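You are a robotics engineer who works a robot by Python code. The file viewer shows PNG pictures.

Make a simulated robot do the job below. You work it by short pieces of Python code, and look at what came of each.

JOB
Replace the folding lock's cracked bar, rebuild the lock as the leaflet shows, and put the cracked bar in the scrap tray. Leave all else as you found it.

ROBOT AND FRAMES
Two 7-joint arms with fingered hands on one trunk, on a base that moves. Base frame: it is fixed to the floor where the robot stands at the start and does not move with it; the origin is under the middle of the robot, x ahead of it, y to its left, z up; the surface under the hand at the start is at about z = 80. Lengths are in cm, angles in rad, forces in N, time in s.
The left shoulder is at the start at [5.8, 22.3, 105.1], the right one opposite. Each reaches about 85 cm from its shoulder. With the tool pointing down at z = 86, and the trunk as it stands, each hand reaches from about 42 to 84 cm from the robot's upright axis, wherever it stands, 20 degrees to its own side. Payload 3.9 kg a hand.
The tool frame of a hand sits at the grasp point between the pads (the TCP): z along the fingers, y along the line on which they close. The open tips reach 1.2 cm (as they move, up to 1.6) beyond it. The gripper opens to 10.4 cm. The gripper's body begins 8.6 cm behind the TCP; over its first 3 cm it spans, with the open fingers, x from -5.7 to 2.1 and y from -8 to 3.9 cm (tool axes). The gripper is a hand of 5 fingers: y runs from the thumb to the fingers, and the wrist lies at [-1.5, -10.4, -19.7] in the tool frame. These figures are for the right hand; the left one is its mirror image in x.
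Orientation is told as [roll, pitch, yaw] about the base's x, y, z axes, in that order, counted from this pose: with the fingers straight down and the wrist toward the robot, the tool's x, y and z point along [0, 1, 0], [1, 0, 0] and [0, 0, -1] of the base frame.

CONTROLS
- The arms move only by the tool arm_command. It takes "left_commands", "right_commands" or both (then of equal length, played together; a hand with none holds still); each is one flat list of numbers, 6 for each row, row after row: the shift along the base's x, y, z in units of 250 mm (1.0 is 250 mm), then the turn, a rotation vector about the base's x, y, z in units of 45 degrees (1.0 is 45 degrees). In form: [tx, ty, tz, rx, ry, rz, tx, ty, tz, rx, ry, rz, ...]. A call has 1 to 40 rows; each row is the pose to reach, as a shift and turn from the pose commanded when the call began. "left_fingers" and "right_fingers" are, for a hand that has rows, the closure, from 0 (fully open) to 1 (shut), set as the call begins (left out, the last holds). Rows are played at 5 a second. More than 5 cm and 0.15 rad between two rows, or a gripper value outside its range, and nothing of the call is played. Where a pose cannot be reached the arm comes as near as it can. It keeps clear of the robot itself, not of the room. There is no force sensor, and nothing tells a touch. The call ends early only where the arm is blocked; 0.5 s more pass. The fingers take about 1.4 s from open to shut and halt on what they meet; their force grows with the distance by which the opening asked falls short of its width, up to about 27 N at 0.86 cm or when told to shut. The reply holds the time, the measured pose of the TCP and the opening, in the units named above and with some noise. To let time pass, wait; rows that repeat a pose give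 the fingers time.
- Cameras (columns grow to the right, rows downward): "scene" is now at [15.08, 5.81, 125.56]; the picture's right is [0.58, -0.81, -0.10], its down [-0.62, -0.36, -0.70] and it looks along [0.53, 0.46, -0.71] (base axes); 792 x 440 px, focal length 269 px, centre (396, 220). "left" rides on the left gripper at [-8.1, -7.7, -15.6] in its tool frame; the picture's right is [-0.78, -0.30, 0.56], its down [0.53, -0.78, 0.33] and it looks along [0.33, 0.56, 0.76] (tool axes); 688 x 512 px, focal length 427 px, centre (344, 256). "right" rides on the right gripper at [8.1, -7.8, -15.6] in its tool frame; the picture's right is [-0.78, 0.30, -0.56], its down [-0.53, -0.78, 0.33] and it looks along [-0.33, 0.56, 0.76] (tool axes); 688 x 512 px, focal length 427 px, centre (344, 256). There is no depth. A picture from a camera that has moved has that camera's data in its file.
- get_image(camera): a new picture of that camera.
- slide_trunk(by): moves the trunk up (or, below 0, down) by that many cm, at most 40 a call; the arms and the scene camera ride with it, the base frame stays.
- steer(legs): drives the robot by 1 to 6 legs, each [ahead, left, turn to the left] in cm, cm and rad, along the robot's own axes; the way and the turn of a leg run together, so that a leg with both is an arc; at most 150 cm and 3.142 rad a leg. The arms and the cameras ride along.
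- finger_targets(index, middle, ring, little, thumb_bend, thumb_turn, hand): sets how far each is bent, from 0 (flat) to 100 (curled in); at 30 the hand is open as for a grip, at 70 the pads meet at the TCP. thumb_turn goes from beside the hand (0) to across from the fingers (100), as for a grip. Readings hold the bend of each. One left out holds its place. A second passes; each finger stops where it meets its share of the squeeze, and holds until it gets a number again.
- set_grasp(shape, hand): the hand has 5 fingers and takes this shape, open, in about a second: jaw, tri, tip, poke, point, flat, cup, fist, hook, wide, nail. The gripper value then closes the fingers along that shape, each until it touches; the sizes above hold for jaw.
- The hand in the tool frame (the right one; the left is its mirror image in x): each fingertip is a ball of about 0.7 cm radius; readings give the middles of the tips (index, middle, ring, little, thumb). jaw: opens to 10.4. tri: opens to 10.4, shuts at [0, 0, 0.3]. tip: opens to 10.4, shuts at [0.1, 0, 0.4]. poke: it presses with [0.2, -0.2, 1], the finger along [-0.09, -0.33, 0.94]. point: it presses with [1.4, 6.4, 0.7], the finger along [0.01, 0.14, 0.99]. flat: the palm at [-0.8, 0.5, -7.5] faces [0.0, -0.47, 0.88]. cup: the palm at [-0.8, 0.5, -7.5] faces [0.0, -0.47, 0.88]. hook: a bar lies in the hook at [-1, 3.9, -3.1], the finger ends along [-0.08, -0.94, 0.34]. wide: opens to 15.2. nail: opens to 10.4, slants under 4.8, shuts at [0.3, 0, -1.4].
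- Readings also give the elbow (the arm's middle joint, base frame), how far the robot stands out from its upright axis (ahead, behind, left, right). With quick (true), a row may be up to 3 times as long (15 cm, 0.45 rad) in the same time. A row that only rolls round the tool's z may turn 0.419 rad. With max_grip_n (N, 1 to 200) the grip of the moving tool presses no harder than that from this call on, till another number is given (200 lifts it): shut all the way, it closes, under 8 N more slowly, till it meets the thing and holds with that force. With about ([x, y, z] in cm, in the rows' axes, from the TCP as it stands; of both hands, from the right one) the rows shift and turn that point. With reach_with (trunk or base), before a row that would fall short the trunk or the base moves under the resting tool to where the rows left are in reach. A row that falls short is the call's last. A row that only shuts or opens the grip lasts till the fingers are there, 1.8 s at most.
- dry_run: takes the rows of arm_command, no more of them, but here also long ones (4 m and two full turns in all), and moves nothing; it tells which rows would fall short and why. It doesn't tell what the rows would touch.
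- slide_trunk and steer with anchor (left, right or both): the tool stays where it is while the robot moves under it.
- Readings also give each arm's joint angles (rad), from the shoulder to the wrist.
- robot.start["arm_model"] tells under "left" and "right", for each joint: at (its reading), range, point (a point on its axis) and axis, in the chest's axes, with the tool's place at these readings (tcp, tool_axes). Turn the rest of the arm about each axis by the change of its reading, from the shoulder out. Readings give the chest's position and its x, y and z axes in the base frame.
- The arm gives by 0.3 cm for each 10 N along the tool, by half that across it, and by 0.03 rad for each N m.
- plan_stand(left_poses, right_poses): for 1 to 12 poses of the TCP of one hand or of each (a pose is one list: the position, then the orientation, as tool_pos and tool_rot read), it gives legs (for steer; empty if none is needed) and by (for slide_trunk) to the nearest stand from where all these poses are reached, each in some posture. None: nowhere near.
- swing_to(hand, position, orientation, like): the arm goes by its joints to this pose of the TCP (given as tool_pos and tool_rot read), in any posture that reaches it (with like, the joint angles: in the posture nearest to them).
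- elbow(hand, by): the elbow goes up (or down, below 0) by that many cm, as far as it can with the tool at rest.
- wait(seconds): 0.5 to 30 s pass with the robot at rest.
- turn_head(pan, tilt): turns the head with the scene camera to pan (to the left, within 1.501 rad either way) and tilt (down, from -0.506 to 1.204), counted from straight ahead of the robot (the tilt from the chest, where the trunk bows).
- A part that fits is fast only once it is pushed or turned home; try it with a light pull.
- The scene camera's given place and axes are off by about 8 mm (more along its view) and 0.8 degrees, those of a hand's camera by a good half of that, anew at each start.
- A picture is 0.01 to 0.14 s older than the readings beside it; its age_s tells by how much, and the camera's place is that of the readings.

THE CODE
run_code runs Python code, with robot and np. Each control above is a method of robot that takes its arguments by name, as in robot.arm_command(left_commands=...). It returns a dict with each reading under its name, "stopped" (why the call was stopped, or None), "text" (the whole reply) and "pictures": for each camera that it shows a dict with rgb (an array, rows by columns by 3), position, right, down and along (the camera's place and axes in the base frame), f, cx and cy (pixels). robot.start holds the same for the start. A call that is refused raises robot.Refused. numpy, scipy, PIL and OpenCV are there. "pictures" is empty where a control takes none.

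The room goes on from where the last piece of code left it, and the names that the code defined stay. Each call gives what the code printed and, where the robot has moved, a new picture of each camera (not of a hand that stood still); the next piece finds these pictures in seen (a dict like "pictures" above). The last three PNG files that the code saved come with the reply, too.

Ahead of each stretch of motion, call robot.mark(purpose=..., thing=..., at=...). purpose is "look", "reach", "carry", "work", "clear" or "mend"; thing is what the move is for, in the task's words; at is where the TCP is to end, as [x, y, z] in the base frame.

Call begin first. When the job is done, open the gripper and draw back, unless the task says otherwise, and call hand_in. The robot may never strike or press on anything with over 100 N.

Request:
begin()

```text
The code runs in /workdir/runs/start0.
t: 0.0
left_tool_pos: [34.48, 40.36, 99.53]
left_tool_rot: [-0.002, 0.0, 0.0]
left_grip_width: 10.36
left_shape: jaw
left_bend: [30.0, 30.0, 30.0, 30.0, 30.0, 97.0]
left_fingertips: [[-0.64, 5.76, 0.4], [1.09, 5.87, 0.36], [2.8, 6.01, 0.01], [4.33, 5.74, -1.84], [-0.06, -5.89, 0.24]]
left_joint angles: [1.272, 1.925, -0.649, 2.278, 1.714, -1.244, 0.496]
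left_elbow: [-2.53, 53.26, 111.43]
right_tool_pos: [43.42, 3.75, 98.66]
right_tool_rot: [-0.001, 0.001, 0.0]
right_grip_width: 10.35
right_shape: jaw
right_bend: [30.0, 30.0, 30.0, 30.0, 30.0, 97.0]
right_fingertips: [[0.56, 5.72, 0.3], [-1.08, 5.9, 0.39], [-2.81, 5.87, -0.02], [-4.29, 5.62, -1.88], [0.01, -5.91, 0.24]]
right_joint angles: [2.154, 0.243, -1.529, 1.946, -1.784, 1.637, -1.45]
right_elbow: [35.55, -27.97, 118.23]
trunk travel left (down, up): [-17.5, 21.6]
robot x, y, heading: [0.14, -0.11, -0.004]
stands out: [51.1, 42.4, 61.1, 33.5]
chest position: [1.81, 0.24, 105.65]
chest axes: [[0.9859, -0.0003, -0.1671], [0.0, 1.0, -0.002], [0.1671, 0.0019, 0.9859]]
head pan, tilt: [0.627, 0.658]
at 0 s; pictures: scene, right, left
```

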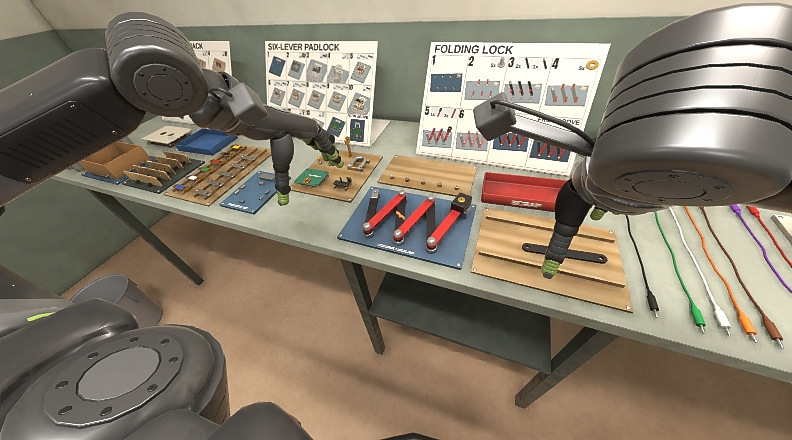

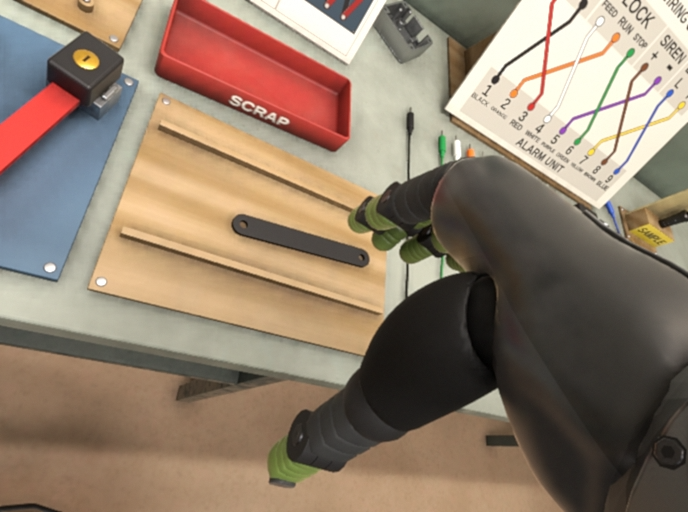

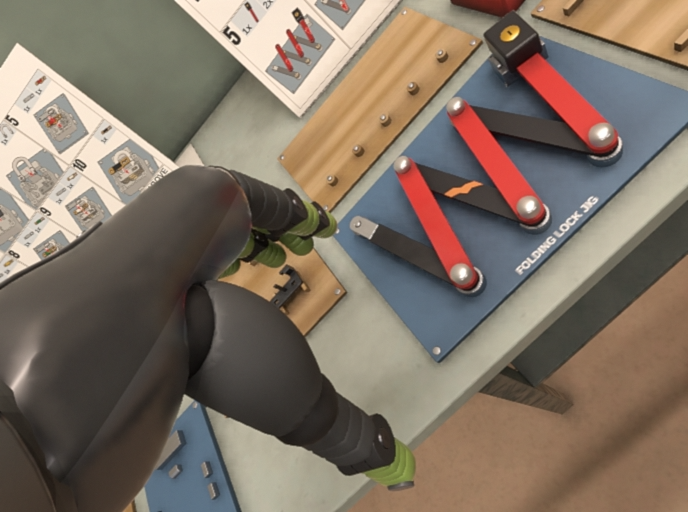

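```python
import numpy as np, cv2
from PIL import Image
print(robot.start.keys())
P=robot.start['pictures']
for k,v in P.items():
    print(k,{a:(b if a!='rgb' else b.shape) for a,b in v.items()})
def crop(pic,box,s,name):
    im=Image.fromarray(pic['rgb']).crop(box)
    im=im.resize((int(im.width*s),int(im.height*s)),Image.LANCZOS); im.save(name)
crop(P['scene'],(405,30,625,185),6,'a.png')
crop(P['scene'],(325,145,645,320),4,'b.png')
crop(P['left'],(320,0,688,370),3,'c.png')
print(robot.start['arm_model'])
```

```text
dict_keys(['stopped', 'text', 't', 'left_tool_pos', 'left_tool_rot', 'left_grip_width', 'left_shape', 'left_bend', 'left_fingertips', 'left_joint angles', 'left_elbow', 'right_tool_pos', 'right_tool_rot', 'right_grip_width', 'right_shape', 'right_bend', 'right_fingertips', 'right_joint angles', 'right_elbow', 'trunk travel left (down, up)', 'robot x, y, heading', 'stands out', 'chest position', 'chest axes', 'head pan, tilt', 'pictures', 'arm_model'])
scene {'position': array([ 15.08,   5.81, 125.56]), 'right': array([ 0.5782, -0.8102, -0.0964]), 'down': array([-0.621 , -0.3604, -0.6961]), 'along': array([ 0.5292,  0.4624, -0.7115]), 'f': 268.7, 'cx': 396.0, 'cy': 220.0, 'age_s': 0.123, 'rgb': (440, 792, 3)}
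right {'position': array([ 35.81,  11.75, 114.26]), 'right': array([ 0.2962, -0.7762,  0.5565]), 'down': array([-0.7777, -0.5342, -0.3312]), 'along': array([ 0.5544, -0.3347, -0.762 ]), 'f': 427.2, 'cx': 344.0, 'cy': 256.0, 'age_s': 0.117, 'rgb': (512, 688, 3)}
left {'position': array([ 26.74,  32.18, 114.95]), 'right': array([-0.2954, -0.7765, -0.5565]), 'down': array([-0.7771,  0.5341, -0.3328]), 'along': array([ 0.5557,  0.3343, -0.7612]), 'f': 427.2, 'cx': 344.0, 'cy': 256.0, 'age_s': 0.108, 'rgb': (512, 688, 3)}
{'left': {'at': [1.27322, 1.9251, -0.64944, 2.27748, 1.71444, -1.24512, 0.49498], 'range': [[-1.15192, 2.96706], [-0.40143, 2.56563], [-2.56563, 2.56563], [0.03491, 2.51327], [-2.86234, 2.86234], [-2.00713, 2.00713], [-3.00197, 3.00197]], 'point': [[3.92, 15.15, 0.08], [3.92, 22.1, 0.1], [0.66, 31.31, 1.11], [-5.41, 53.23, 4.67], [2.89, 50.57, 9.34], [19.44, 41.32, 17.28], [23.45, 41.33, 13.51]], 'axis': [[0.0003, -1.0, -0.0019], [0.2926, -0.0018, 0.9562], [0.3321, -0.9376, -0.1034], [0.5371, 0.278, -0.7964], [-0.8053, 0.4499, -0.3861], [-0.3252, -0.8797, -0.3468], [-0.7273, -0.0017, 0.6863]], 'slides': [False, False, False, False, False, False, False], 'tcp': [33.05, 39.86, -0.41], 'tool_axes': [[-0.0009, 1.0, 0.0015], [0.9858, 0.0006, 0.1679], [0.1679, 0.0016, -0.9858]]}, 'right': {'at': [2.15321, 0.24278, -1.52891, 1.94517, -1.78425, 1.63764, -1.45089], 'range': [[-1.15192, 2.96706], [-0.40143, 2.56563], [-2.56563, 2.56563], [0.03491, 2.51327], [-2.86234, 2.86234], [-2.00713, 2.00713], [-3.00197, 3.00197]], 'point': [[3.93, -15.56, 0.02], [3.93, -22.51, 0.01], [11.9, -24.88, 5.26], [30.84, -28.47, 17.84], [31.2, -18.63, 18.59], [28.5, 1.74, 17.81], [32.49, 1.76, 14.03]], 'axis': [[0.0003, -1.0, -0.0019], [0.5506, 0.0018, -0.8348], [0.8104, -0.2412, 0.534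], [-0.5585, -0.0424, 0.8284], [-0.1315, 0.9906, -0.038], [-0.6822, -0.1182, -0.7216], [0.7265, 0.0027, -0.6872]], 'slides': [False, False, False, False, False, False, False], 'tcp': [42.08, 3.31, 0.11], 'tool_axes': [[-0.001, 1.0, 0.0029], [0.986, 0.0005, 0.1666], [0.1666, 0.003, -0.986]]}}
at 0 s; pictures: a.png, b.png, c.png
```

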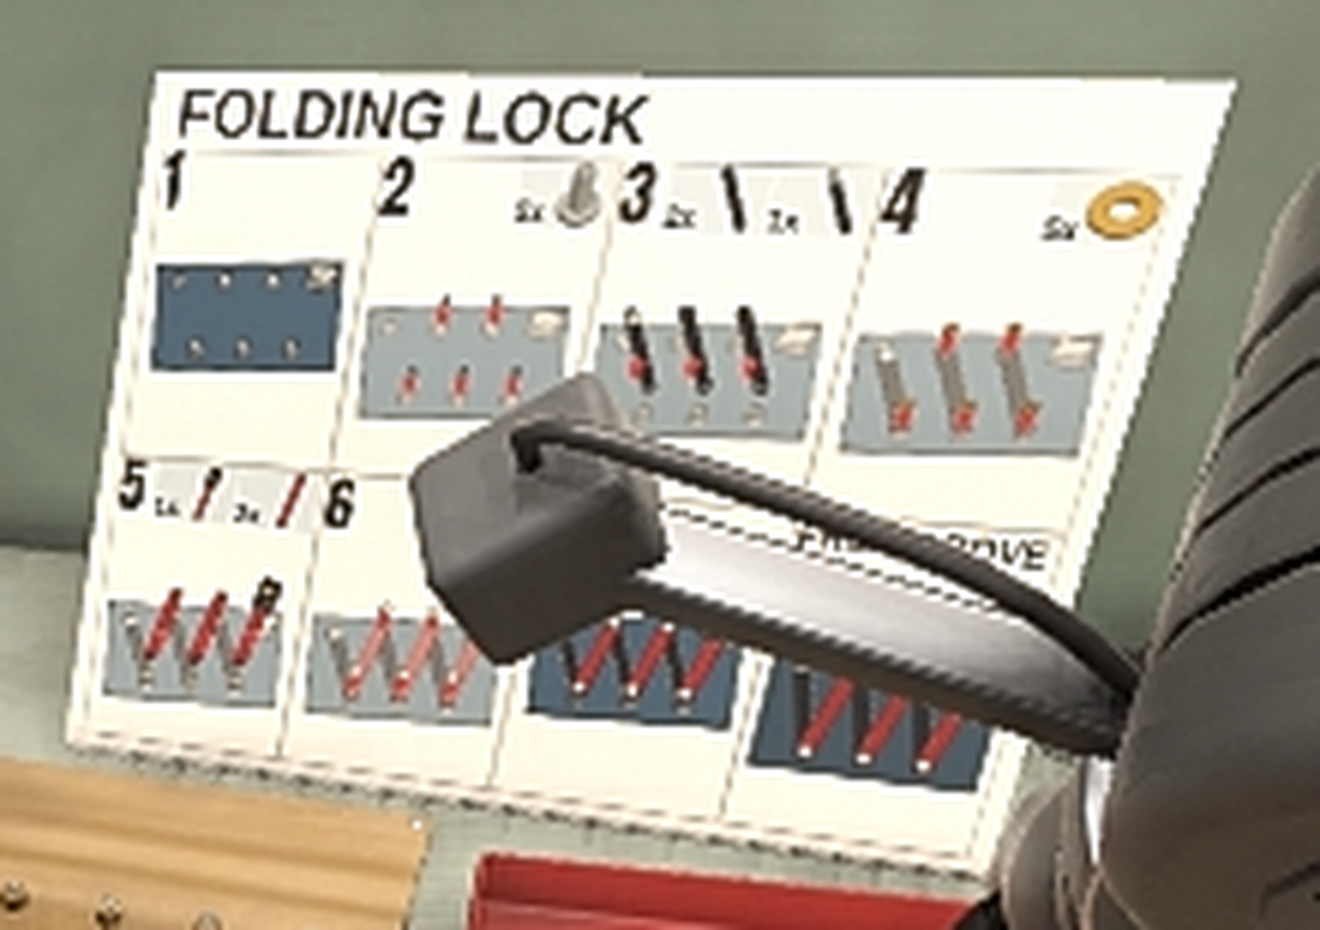

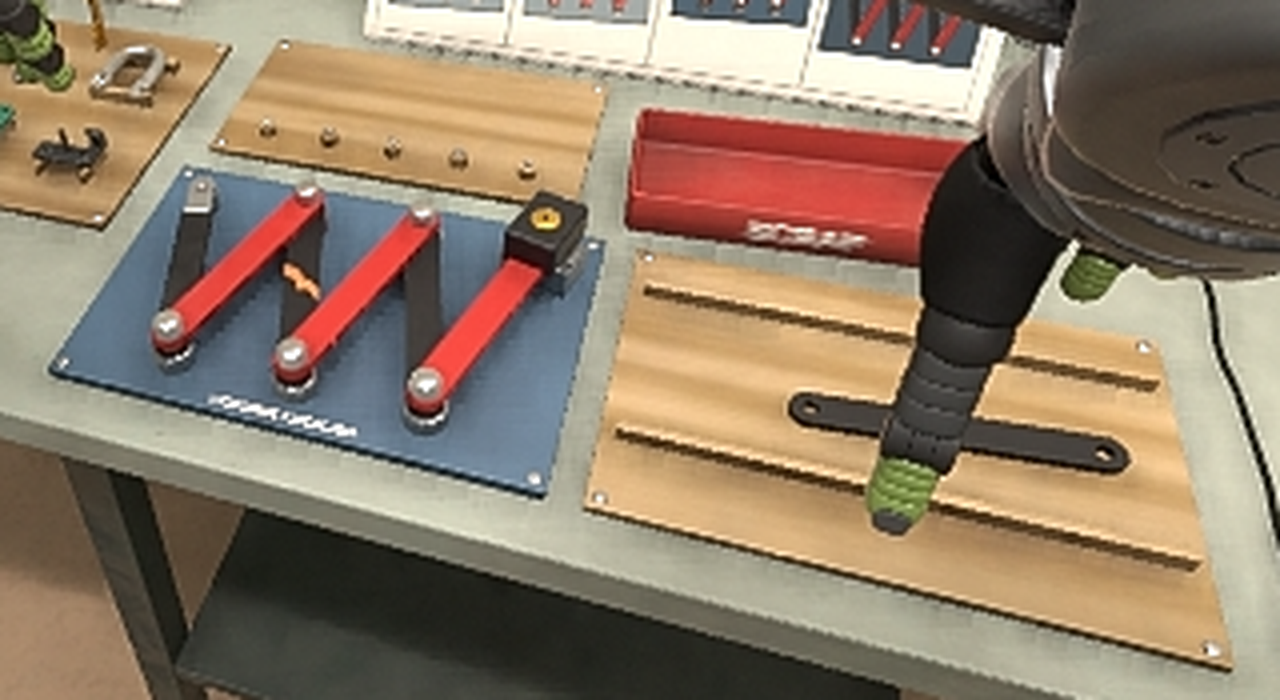

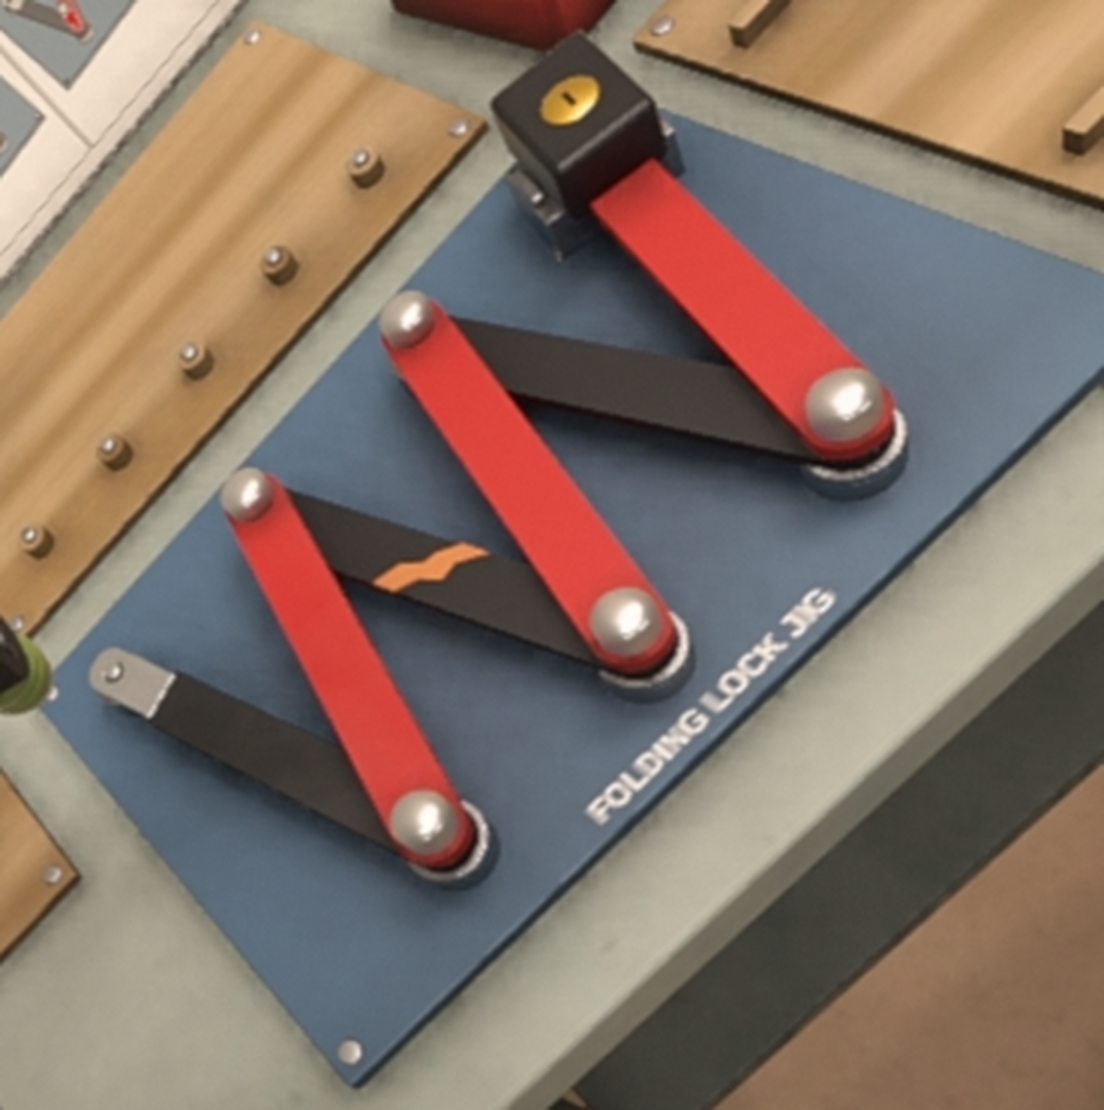

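```python
from scipy.spatial.transform import Rotation as Rot
np.set_printoptions(precision=2,suppress=True,linewidth=150)
def ray(p,u,v):
    d=p['along']+p['right']*(u-p['cx'])/p['f']+p['down']*(v-p['cy'])/p['f']
    return np.array(p['position'],float),d/np.linalg.norm(d)
def onz(p,u,v,z):
    o,d=ray(p,u,v); return o+d*(z-o[2])/d[2]
def proj(p,X):
    d=np.asarray(X,float)-p['position']
    return np.stack([p['cx']+p['f']*(d@p['right'])/(d@p['along']),p['cy']+p['f']*(d@p['down'])/(d@p['along'])],-1)
def tri(obs):
    A=np.zeros((3,3));b=np.zeros(3)
    for p,u,v in obs:
        o,d=ray(p,u,v);M=np.eye(3)-np.outer(d,d);A+=M;b+=M@o
    X=np.linalg.solve(A,b)
    return X,[np.round(proj(p,X)-[u,v],1) for p,u,v in obs]
S,L,R=P['scene'],P['left'],P['right']
sc=lambda x,y:(S,325+x/4,145+y/4)
lc=lambda x,y:(L,320+x/3,y/3)
for n,o in dict(F1=[sc(167,326),lc(424,820)],F2=[sc(291,354),lc(624,620)],F3=[sc(426,384),lc(845,402)],B1=[sc(308,191),lc(247,492)],B2=[sc(423,212),lc(407,318)],
   key=[sc(545,217),lc(570,99),(R,84,59)],endpin=[sc(201,187),lc(113,671)],jigFL=[sc(62,362),lc(349,1052)],jigFR=[sc(534,479),(R,50,267)],
   peg1=[sc(267,126),lc(33,535)],peg5=[sc(527,167),lc(361,158)],railFL=[sc(600,497),(R,101,282)],railBL=[sc(647,258),lc(660,26),(R,166,101)],
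   h1=[sc(810,408),(R,243,225)],h2=[sc(1106,454),(R,361,257)]).items():
    print(n,*tri(o))
def ortho(p,z,x0,x1,y0,y1,s=30):
    xs=np.arange(x1,x0,-1/s);ys=np.arange(y1,y0,-1/s)
    X,Y=np.meshgrid(xs,ys,indexing='ij')
    uv=proj(p,np.stack([X,Y,np.full_like(X,z)],-1)).astype(np.float32)
    return cv2.remap(p['rgb'],uv[...,0]-.5,uv[...,1]-.5,cv2.INTER_CUBIC)
Image.fromarray(ortho(S,80.5,25,75,-20,60,15)).save('a.png')
Image.fromarray(ortho(L,80.5,25,75,-20,60,15)).save('b.png')
Image.fromarray(ortho(R,80.5,25,75,-20,60,15)).save('c.png')
```

```text
F1 [41.16 36.91 84.37] [array([ 0.5, -0.6]), array([0.7, 2.1])]
F2 [43.18 30.23 84.03] [array([ 0.5, -0.7]), array([0.9, 2.2])]
F3 [45.13 23.34 83.87] [array([ 0.5, -0.8]), array([1.1, 2.3])]
B1 [54.02 36.72 84.26] [array([ 0.1, -0.2]), array([0.3, 0.6])]
B2 [56.06 29.98 83.98] [array([ 0.2, -0.4]), array([0.6, 1. ])]
key [57.75 23.23 85.46] [array([ 0.3, -1.3]), array([-0.6,  1. ]), array([-0.2,  4.3])]
endpin [51.89 43.41 83.47] [array([ 0.2, -0.3]), array([0.4, 0.9])]
jigFL [37.57 42.07 81.96] [array([ 0.7, -0.6]), array([0.5, 2.6])]
jigFR [45.99 17.54 78.7 ] [array([0.3, 0.1]), array([-1. , -0.3])]
peg1 [60.34 44.63 82.2 ] [array([ 0.2, -0.5]), array([0.7, 1.1])]
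peg5 [65.43 27.87 81.74] [array([ 0.4, -1.2]), array([1.7, 2.4])]
railFL [46.74 14.25 78.7 ] [array([0.5, 0.1]), array([-1.5, -0.3])]
railBL [62.65 18.59 80.76] [array([ 0.9, -2.1]), array([-0.4,  2.2]), array([-1.4,  4.5])]
h1 [57.94  7.31 78.4 ] [array([ 1.2, -0.3]), array([-2.5,  0.1])]
h2 [62.62 -5.61 78.44] [array([ 2.2, -1.3]), array([-3.8,  1.6])]
at 0 s; pictures: a.png, b.png, c.png
```

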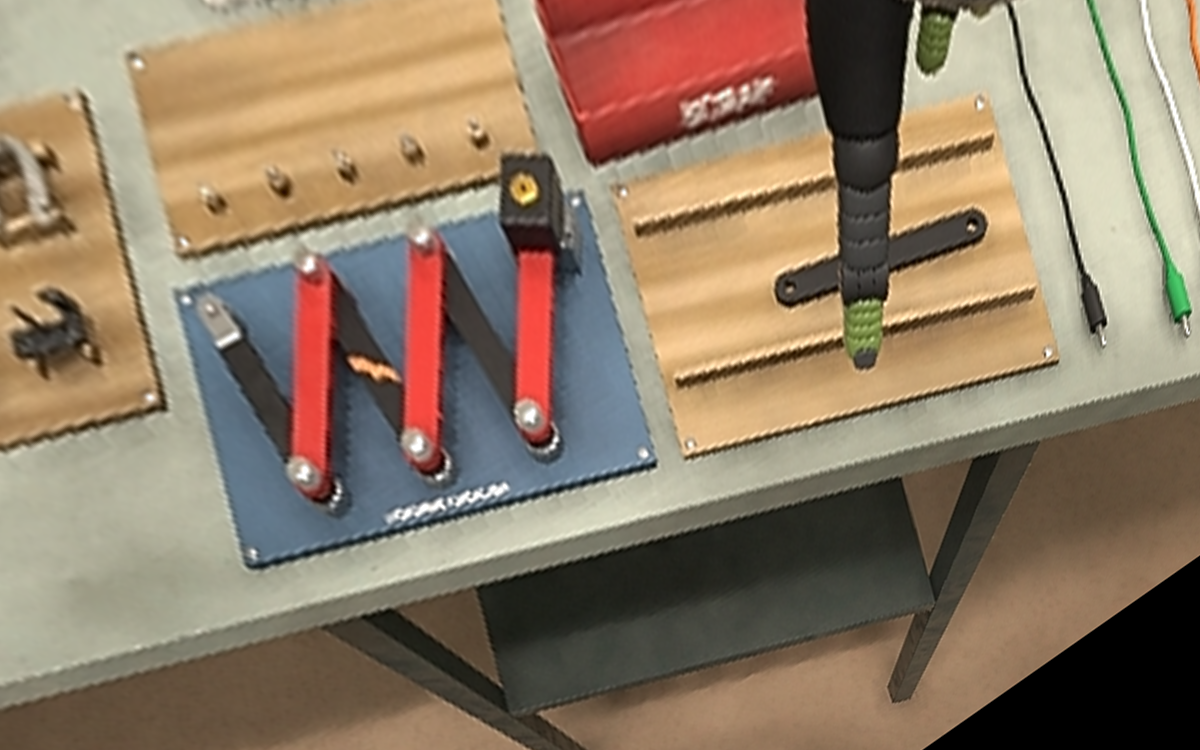

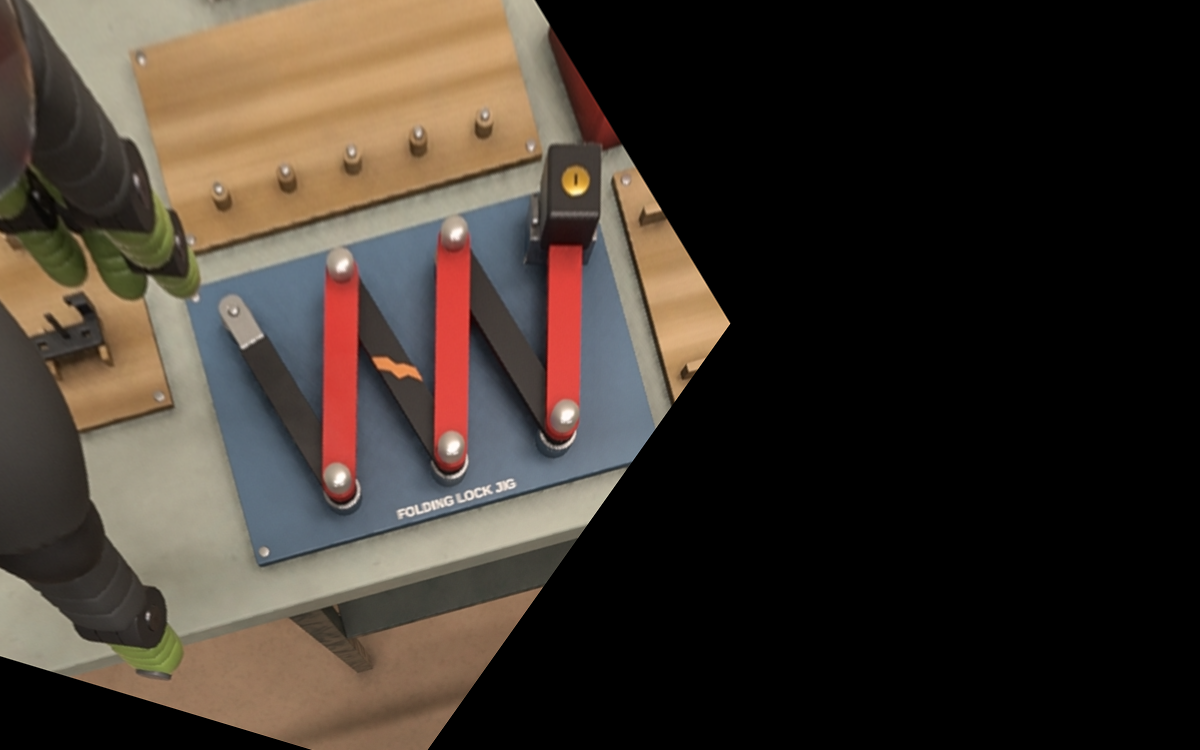

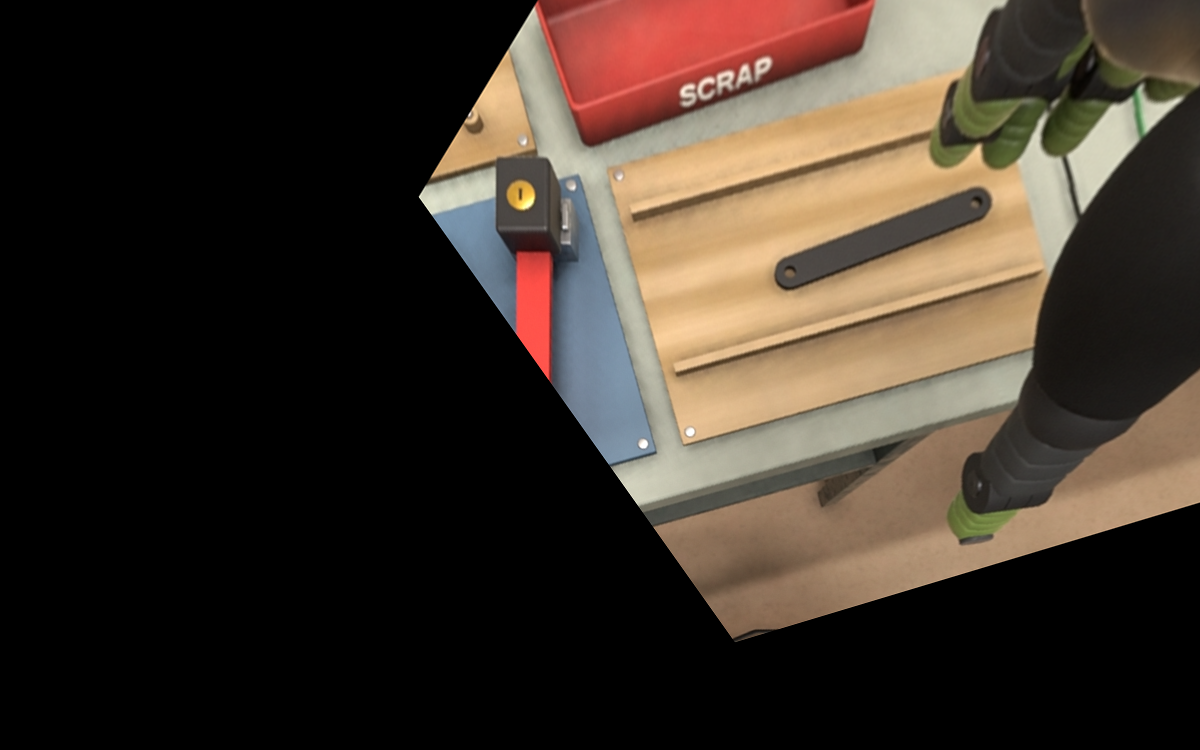

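```python
import time
r=robot.get_image(camera='left'); print(r.keys(), r['text'][:300])
def snap(cam,n=6):
    ps=[robot.get_image(camera=cam)['pictures'][cam] for i in range(n)]
    p=dict(ps[-1]); p['rgb']=np.clip(np.mean([q['rgb'].astype(float) for q in ps],0)+.5,0,255).astype(np.uint8)
    for k in ('position','right','down','along'): p[k]=np.mean([q[k] for q in ps],0)
    p['sd']=np.std([q['position'] for q in ps],0)
    return p
L0=snap('left',8);R0=snap('right',8);S0=snap('scene',8)
print(L0['position'],L0['sd'],R0['position'],R0['sd'],S0['position'],S0['sd'])
crop(L0,(440,90,640,250),6,'a.png')
crop(L0,(315,30,475,250),6,'b.png')
crop(R0,(100,170,400,320),4,'c.png')
```

```text
dict_keys(['stopped', 'text', 'taken', 'pictures']) taken
[ 26.74  32.18 114.95] [0. 0. 0.] [ 35.81  11.75 114.26] [0. 0. 0.] [ 15.08   5.81 125.56] [0. 0. 0.]
at 0 s; pictures: a.png, b.png, c.png
```

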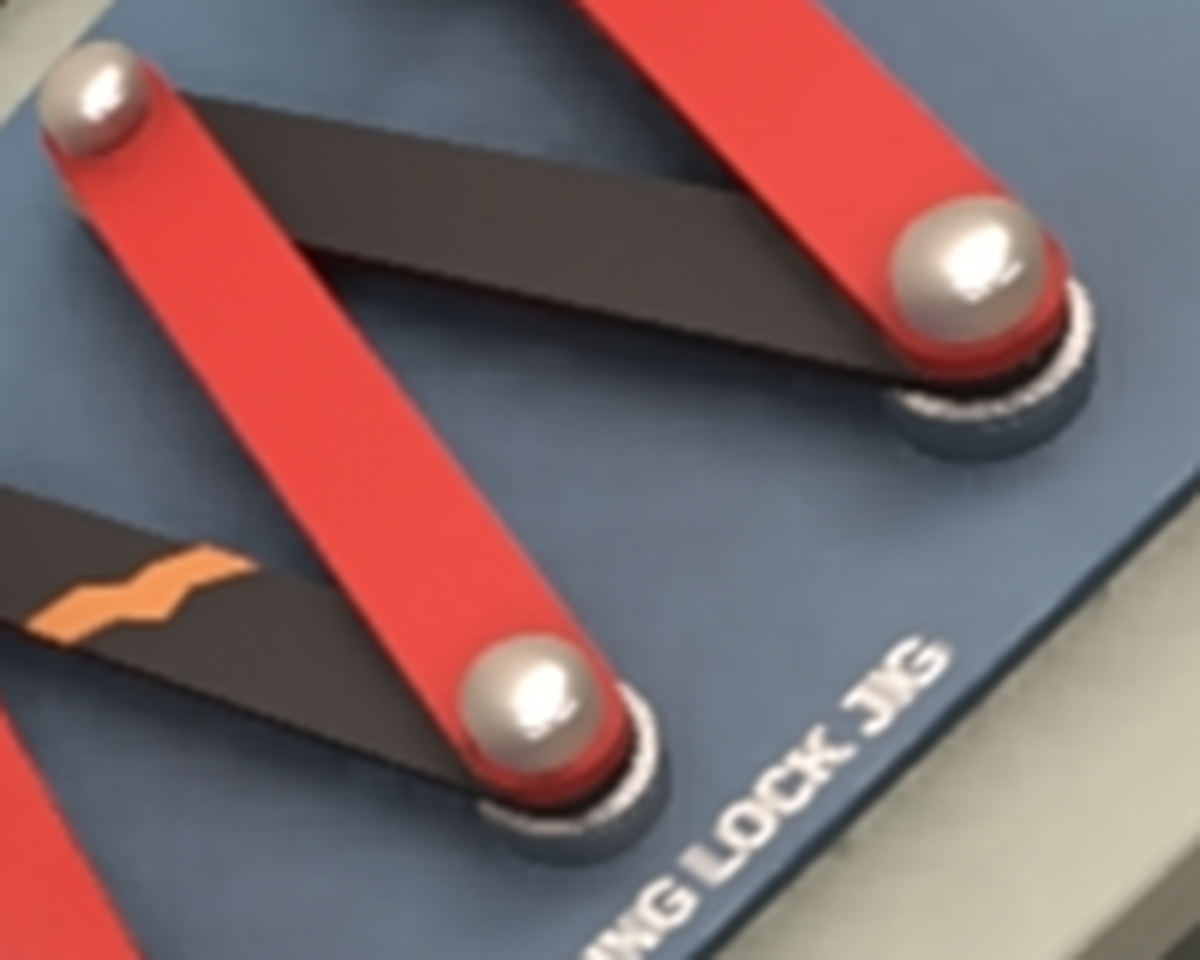

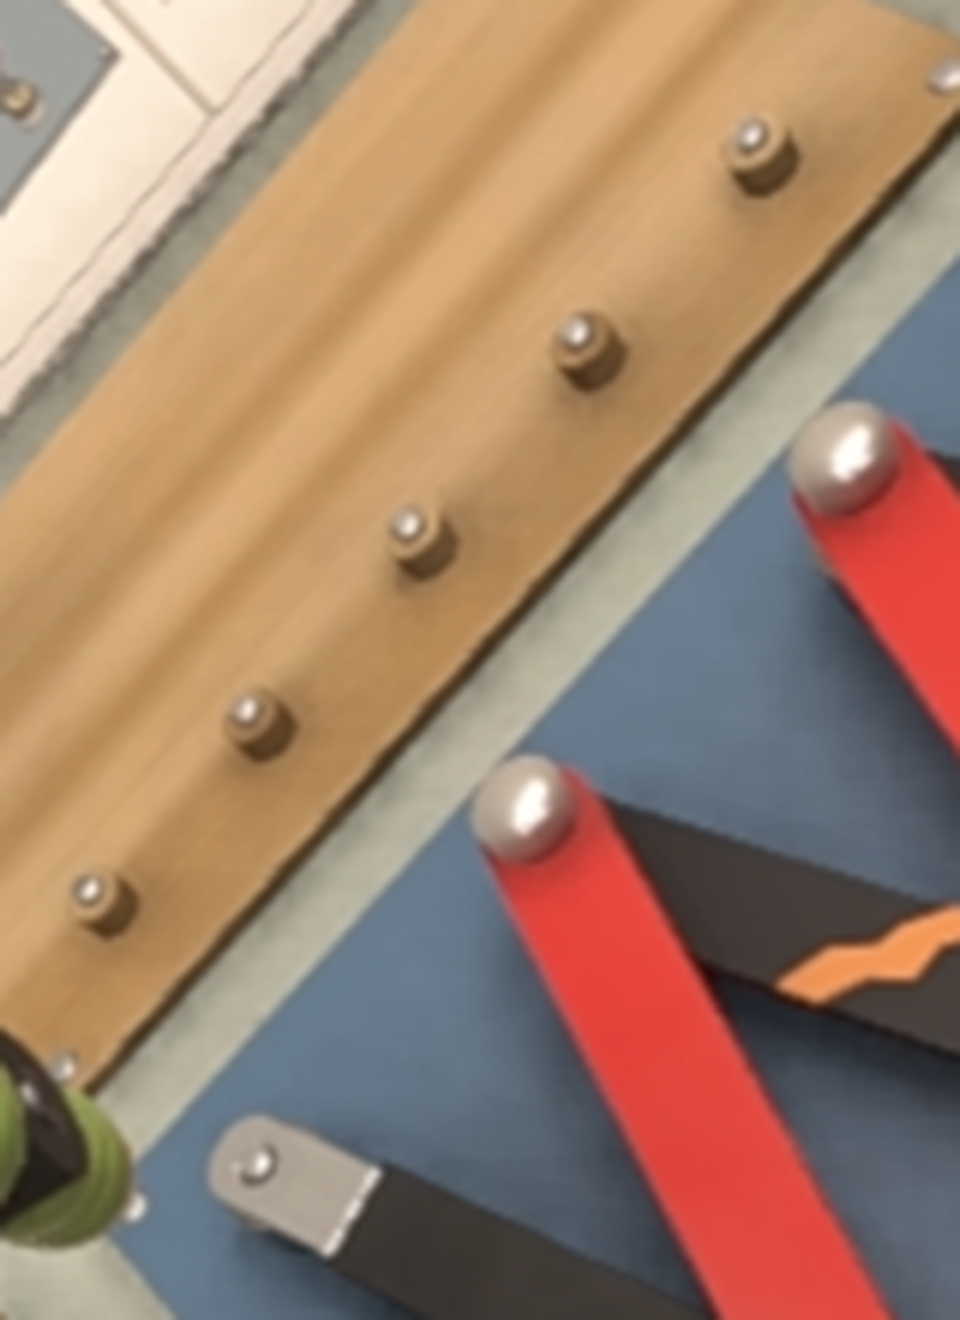

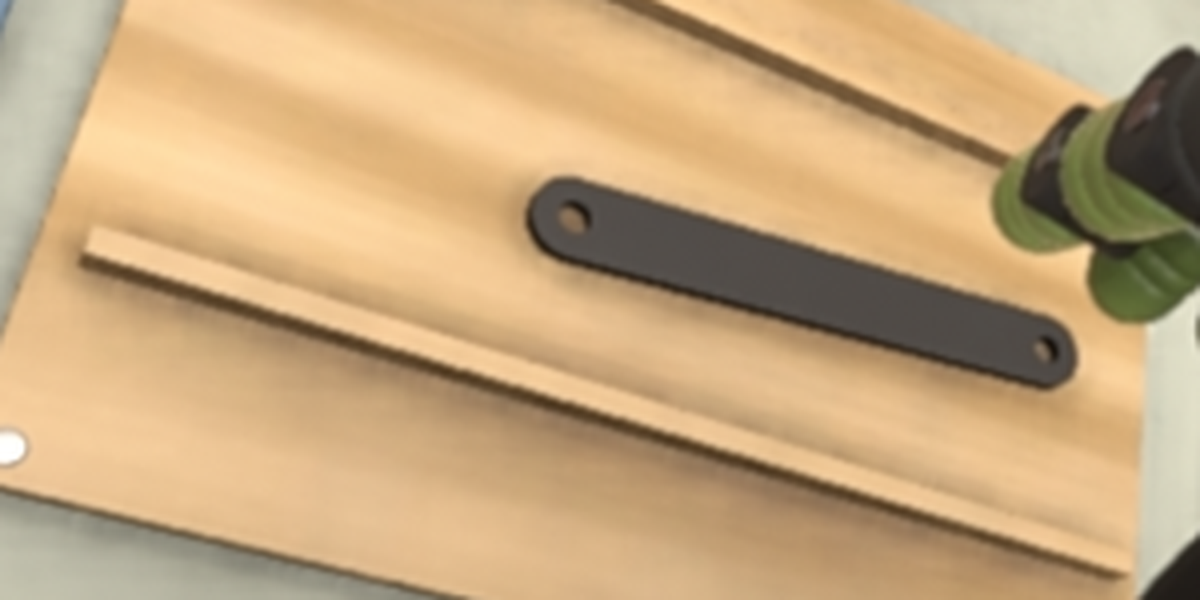

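```python
R0m=np.array([[0,1,0],[1,0,0],[0,0,-1.]]).T
def Rof(rpy): return Rot.from_euler('xyz',rpy).as_matrix()@R0m
def Ry(deg): return Rof([0,0,np.radians(deg)])
st=robot.start
cmd={h:(np.array(st[h+'_tool_pos'],float),Rof(st[h+'_tool_rot'])) for h in('left','right')}
def rows_for(h,poses):
    p0,Q0=cmd[h];out=[]
    for p,Q in poses:
        out+=list((np.asarray(p,float)-p0)/25)+list(Rot.from_matrix(Q@Q0.T).as_rotvec()/(np.pi/4))
    return [float(x) for x in out]
def dry(h,poses):
    r=robot.dry_run(**{h+'_commands':rows_for(h,poses)});return r['text']
for nm,ps in dict(
  F1=[([41.2,36.9,90],Ry(-60)),([41.2,36.9,82.5],Ry(-60)),([41.2,36.9,82.5],Ry(-90)),([68,42,80],Ry(-90)),([70,32,80],Ry(-90))],
  F1b=[([41.2,36.9,82.5],Ry(0)),([68,42,80],Ry(0)),([70,32,80],Ry(0))],
  bars=[([47.5,36.8,90],Ry(-90)),([47.5,36.8,82],Ry(-90)),([56,14,90],Ry(-74)),([56,14,81],Ry(-74)),([58,8,81],Ry(-74)),([48.6,33.5,81],Ry(-59)),([69,8,88],Ry(16)),([69,8,82],Ry(16)),([59,1,80],Ry(20))]).items():
    print(nm,dry('left',ps))
print(dry('right',[([40,-24,100],Ry(0))]))
```

```text
F1 left hand would fall short: row 4, 5 (row 4: the arm is stretched; short by 7.5 cm and 0.0 rad; the last pose is in reach with the trunk moved by -15.0 cm; with reach_with the robot looks for a place from which the rows are in reach)
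left fingertips at the last pose, as now bent (base frame): [[69.3, 26.0, 79.8], [71.0, 25.9, 79.7], [72.7, 25.8, 80.1], [74.2, 26.1, 82.0], [69.9, 37.7, 79.9]]
F1b every row is in reach
left fingertips at the last pose, as now bent (base frame): [[75.7, 31.2, 79.8], [75.8, 32.9, 79.7], [75.9, 34.6, 80.1], [75.6, 36.1, 82.0], [64.0, 31.8, 79.9]]
bars left hand would fall short: row 9 (row 9: the arm would meet the other arm; short by 8.2 cm and 0.035 rad; the last pose is in reach with the trunk moved by 5.0 cm; with reach_with the robot looks for a place from which the rows are in reach)
left fingertips at the last pose, as now bent (base frame): [[64.6, 2.2, 79.8], [64.1, 3.8, 79.7], [63.6, 5.5, 80.1], [62.8, 6.8, 82.0], [53.4, -1.2, 79.9]]
every row is in reach
right fingertips at the last pose, as now bent (base frame): [[45.8, -23.6, 99.8], [45.9, -25.3, 99.7], [45.9, -27.0, 100.1], [45.7, -28.5, 102.0], [34.1, -24.2, 99.9]]
at 0 s; pictures: scene
```

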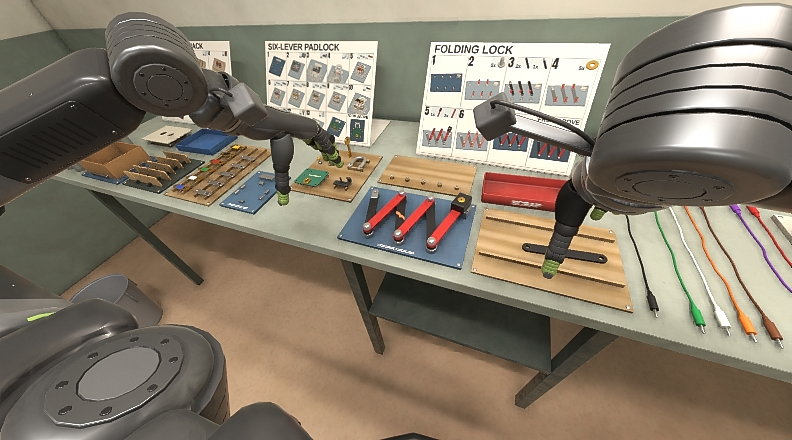

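```python
from scipy.spatial.transform import Slerp
from scipy.ndimage import gaussian_filter1d
LOG=[];last={}
def meas(r,h='left'): return np.array(r[h+'_tool_pos'],float),Rof(r[h+'_tool_rot'])
def show(r,h='left'):
    p,Q=meas(r,h)
    print('t',r['t'],'stopped',r['stopped'],'pos',p,'err',p-cmd[h][0],'rot',r[h+'_tool_rot'],'w',r[h+'_grip_width'],'tips',r[h+'_fingertips'][0],r[h+'_fingertips'][4],'chest',r['chest position'])
def plan(h,wps,v=3.6,w=0.12,n=None,blend=1.2):
    """smooth rows through waypoints (pos,Q); corners rounded by about blend cm"""
    pts=[cmd[h]]+[(np.array(p,float),Q) for p,Q in wps]
    seg=[max(np.linalg.norm(b[0]-a[0]),Rot.from_matrix(b[1]@a[1].T).magnitude()*v/w,1e-6) for a,b in zip(pts,pts[1:])]
    s=np.r_[0,np.cumsum(seg)];T=s[-1]
    ds=0.02;pad=int(4*blend/ds)+2
    ss=np.linspace(0,T,max(int(T/ds),2)+1)
    rv=np.array([Rot.from_matrix(q@pts[0][1].T).as_rotvec() for _,q in pts])
    X=np.stack([np.interp(ss,s,c) for c in np.c_[np.array([p for p,_ in pts]),rv].T],1)
    if len(wps)>1 and blend>0:
        k=min(pad,len(X)-1)
        Xp=np.r_[2*X[0]-X[k:0:-1],X,2*X[-1]-X[-2:-k-2:-1]]
        X=gaussian_filter1d(Xp,blend/ds,axis=0,mode='nearest')[k:k+len(X)]
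        X[0]=np.r_[pts[0][0],rv[0]];X[-1]=np.r_[pts[-1][0],rv[-1]]
    if n is None: n=int(np.ceil(T/v+(2 if T>v else 0.5)))
    tt=(np.arange(n)+.5);ramp=min(2.5,n/2)
    vel=np.minimum(1,np.minimum(tt,n-tt)/ramp);u=np.cumsum(vel)/vel.sum()*T
    Y=np.stack([np.interp(u,ss,c) for c in X.T],1)
    return [(y[:3],Rot.from_rotvec(y[3:]).as_matrix()@pts[0][1]) for y in Y]
def play(left=None,right=None,lw=None,rw=None,**kw):
    a={}
    if left is not None and right is not None:
        n=max(len(left),len(right));left=left+[left[-1]]*(n-len(left));right=right+[right[-1]]*(n-len(right))
    if left is not None:
        a['left_commands']=rows_for('left',left)
        if lw is not None:a['left_fingers']=float(np.clip(1-lw/10.4,0,1))
    if right is not None:
        a['right_commands']=rows_for('right',right)
        if rw is not None:a['right_fingers']=float(np.clip(1-rw/10.4,0,1))
    r=robot.arm_command(**a,**kw)
    for h,ps in(('left',left),('right',right)):
        if ps is not None:
            cmd[h]=(np.array(ps[-1][0]),ps[-1][1])
            if r['stopped']: print('STOPPED',r['text']);cmd[h]=meas(r,h)
            show(r,h)
    last['r']=r;LOG.append(r);return r
V={}
def keep(name,cam='left',n=4):
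    p=snap(cam,n);p['r']=last['r'];V[name]=p;return p
last['r']=robot.start
L0['r']=robot.start;V['start']=L0
robot.mark(purpose='reach',thing='cap on the front pin of the first red bar',at=[41.2,36.9,83])
r=robot.set_grasp(shape='nail',hand='left');last['r']=r;show(r);print(r['left_fingertips'],r['left_bend'])
p=keep('nailopen')
Image.fromarray(p['rgb']).save('a.png')
r=play(left=plan('left',[([41.2,36.9,91],Ry(0))],n=10),right=plan('right',[([38,-24,100],Ry(0))],n=10),lw=2.8)
print(r['text'])
p=keep('aboveF1');S1=snap('scene',8)
crop(S1,(405,30,625,185),6,'b.png')
```

```text
t 0.9 stopped None pos [34.51 40.33 99.51] err [ 0.03 -0.03 -0.02] rot [-0.004, 0.0, 0.002] w 10.34 tips [-0.15, 5.79, 0.34] [-0.06, -5.89, 0.24] chest [1.81, 0.24, 105.65]
[[-0.15, 5.79, 0.34], [0.89, -0.36, -4.3], [2.52, -0.8, -5.01], [3.62, -1.01, -5.47], [-0.06, -5.89, 0.24]] [31.0, 90.0, 92.0, 92.0, 30.0, 97.0]
t 4.0 stopped None pos [40.98 36.6  91.05] err [-0.22 -0.3   0.05] rot [-0.004, 0.0, 0.0] w 2.83 tips [-0.26, 2.26, -1.4] [-0.23, -2.22, -1.57] chest [1.88, -0.04, 105.61]
t 4.0 stopped None pos [ 38.09 -24.12  99.93] err [ 0.09 -0.12 -0.07] rot [-0.001, 0.001, 0.0] w 10.35 tips [0.56, 5.72, 0.3] [0.01, -5.91, 0.24] chest [1.88, -0.04, 105.61]
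t: 4.0
left_tool_pos: [40.98, 36.6, 91.05]
left_tool_rot: [-0.004, 0.0, 0.0]
left_grip_width: 2.83
left_shape: nail
left_bend: [71.0, 93.0, 95.0, 96.0, 50.0, 100.0]
left_fingertips: [[-0.26, 2.26, -1.4], [0.89, -0.4, -4.68], [2.51, -0.73, -5.48], [3.58, -0.79, -6.18], [-0.23, -2.22, -1.57]]
left_joint angles: [1.091, 1.648, -0.728, 2.281, 1.326, -1.183, 0.723]
left_elbow: [5.79, 55.05, 107.21]
right_tool_pos: [38.09, -24.12, 99.93]
right_tool_rot: [-0.001, 0.001, 0.0]
right_grip_width: 10.35
right_shape: jaw
right_bend: [30.0, 30.0, 30.0, 30.0, 30.0, 97.0]
right_fingertips: [[0.56, 5.72, 0.3], [-1.08, 5.9, 0.39], [-2.81, 5.87, -0.02], [-4.29, 5.62, -1.88], [0.01, -5.91, 0.24]]
right_joint angles: [2.164, 1.236, -1.384, 2.403, -1.634, 1.611, -1.981]
right_elbow: [16.9, -52.54, 110.64]
left joints allow a turn about the tool's z of: [3.665, -0.873]
right joints allow a turn about the tool's z of: [4.712, -0.698]
trunk travel left (down, up): [-17.5, 21.6]
robot x, y, heading: [0.14, -0.11, -0.004]
stands out: [47.4, 42.4, 62.0, 59.1]
chest position: [1.88, -0.04, 105.61]
chest axes: [[0.986, -0.0001, -0.1669], [0.0, 1.0, -0.0004], [0.1669, 0.0004, 0.986]]
head pan, tilt: [0.627, 0.658]
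at 4 s; pictures: scene, right, left, a.png, b.png
```

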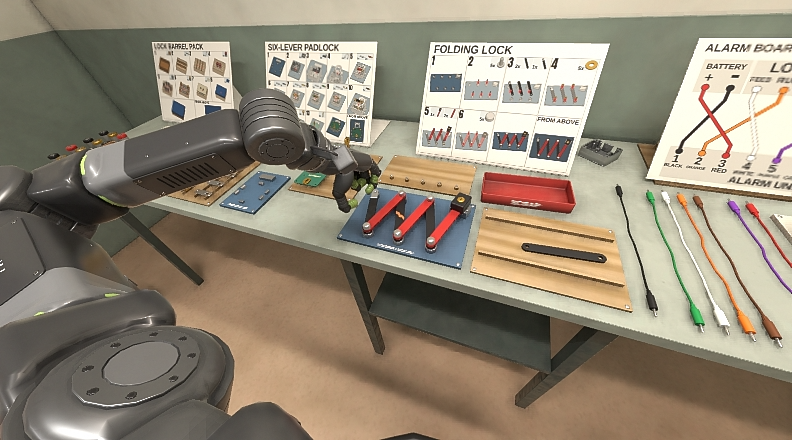

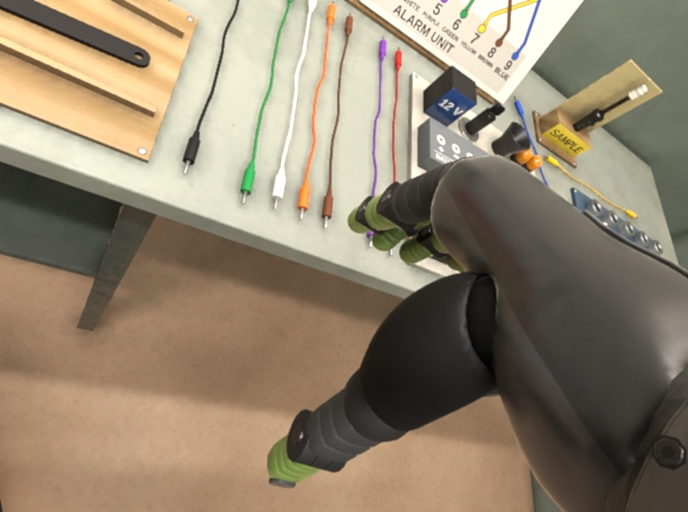

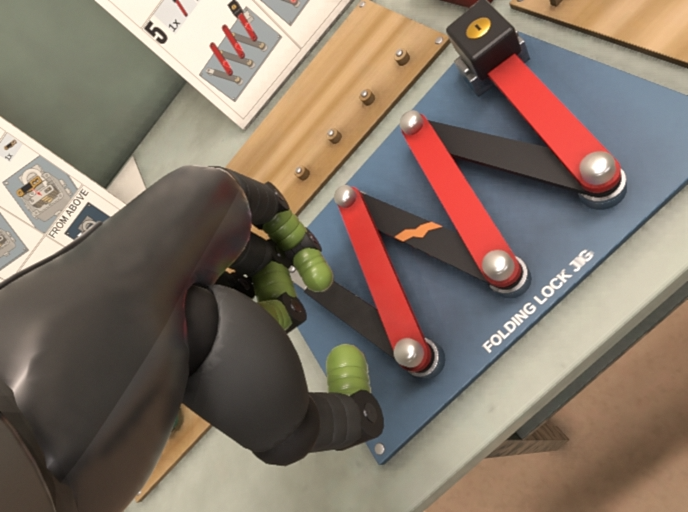

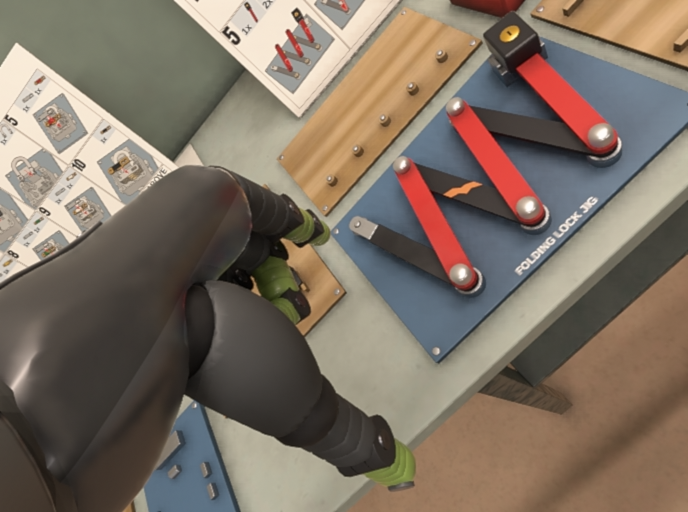

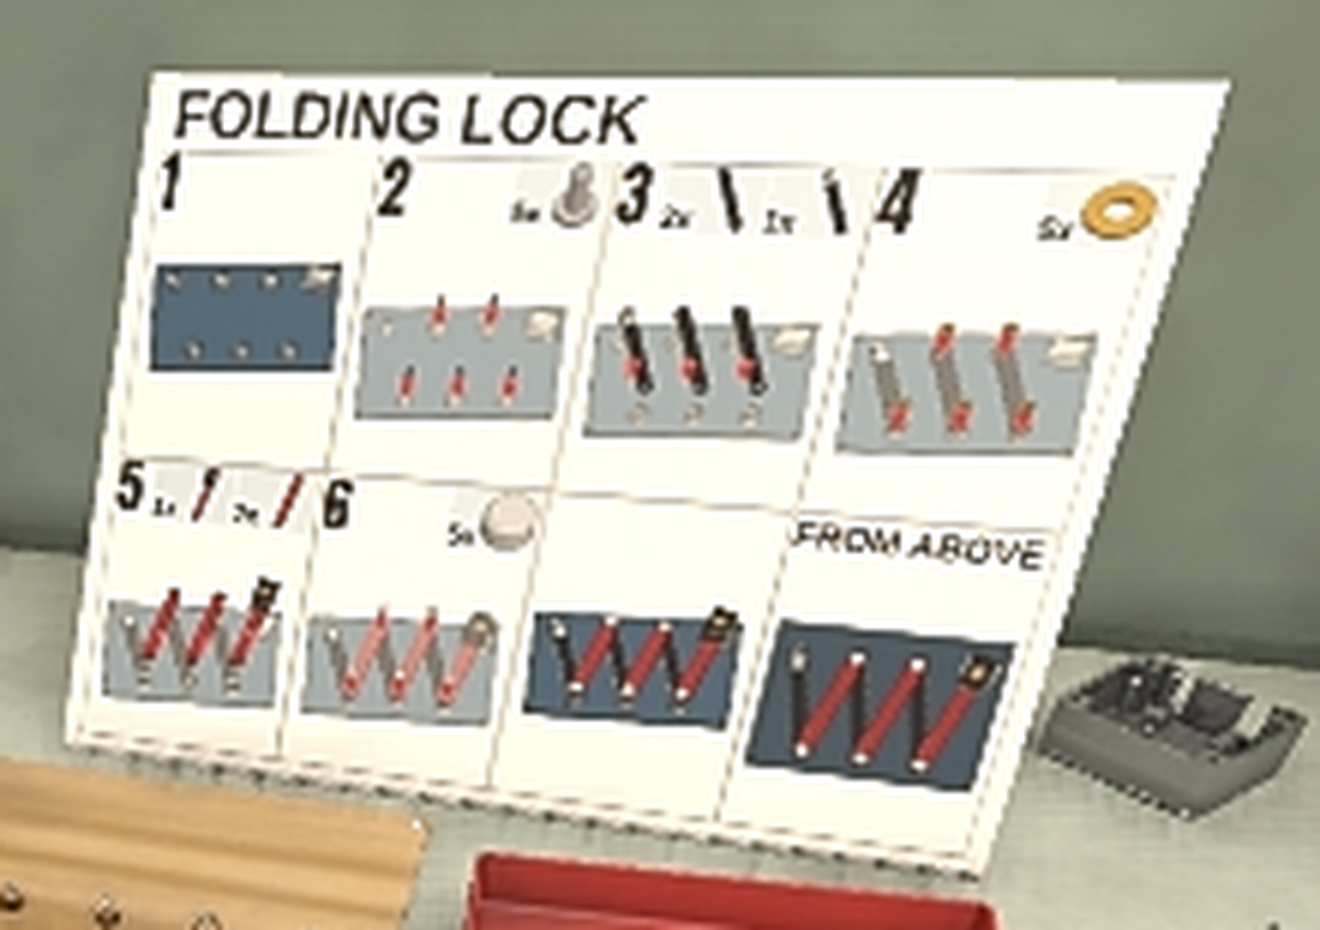

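```python
def gridcrop(pic,box,s,name,step=10,marks=None):
    im=Image.fromarray(pic['rgb']).crop(box);im=im.resize((int(im.width*s),int(im.height*s)),Image.BICUBIC)
    a=np.array(im)
    for u in range((box[0]//step+1)*step,box[2],step):
        x=int((u-box[0])*s);cv2.line(a,(x,0),(x,8),(255,255,0),1);cv2.putText(a,str(u),(x-12,20),0,.36,(255,255,0),1)
    for v in range((box[1]//step+1)*step,box[3],step):
        y=int((v-box[1])*s);cv2.line(a,(0,y),(8,y),(255,255,0),1);cv2.putText(a,str(v),(10,y+4),0,.36,(255,255,0),1)
    for m in marks or []:
        pts=(np.atleast_2d(m[0])-box[:2])*s;col=m[1]
        if len(pts)==1: cv2.drawMarker(a,tuple(np.round(pts[0]).astype(int)),col,cv2.MARKER_CROSS,12,1)
        else: cv2.polylines(a,[np.round(pts*16).astype(np.int32)],False,col,1,cv2.LINE_AA,4)
    Image.fromarray(a).save(name);return a
def ballcirc(p,X,rad):
    d=X-p['position'];d/=np.linalg.norm(d);a=np.cross(d,[0,0,1]);a/=np.linalg.norm(a);b=np.cross(d,a)
    t=np.linspace(0,2*np.pi,40)[:,None];return proj(p,X+rad*(np.cos(t)*a+np.sin(t)*b))
p=V['aboveF1'];P_,Q_=meas(p['r'])
tips=[P_+Q_@np.array(t) for t in p['r']['left_fingertips']]
gridcrop(p,(270,220,460,400),6,'a.png',marks=[(ballcirc(p,tips[0],.7),(0,255,255)),(ballcirc(p,tips[4],.7),(0,255,255))])
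for k in('start','aboveF1'):
    p=V[k];P_,Q_=meas(p['r']);print(np.round(Q_.T@(p['position']-P_),3),[np.round(Q_.T@p[a],4).tolist() for a in('right','down','along')])
gridcrop(S1,(325,160,405,240),12,'b.png')
```

```text
[ -8.21  -7.74 -15.4 ] [[-0.7754, -0.2954, 0.5581], [0.5348, -0.7771, 0.3317], [0.3358, 0.5557, 0.7605]]
[ -8.2   -7.65 -15.52] [[-0.7761, -0.2956, 0.5572], [0.535, -0.7763, 0.3335], [0.3339, 0.5568, 0.7606]]
at 4 s; pictures: a.png, b.png
```

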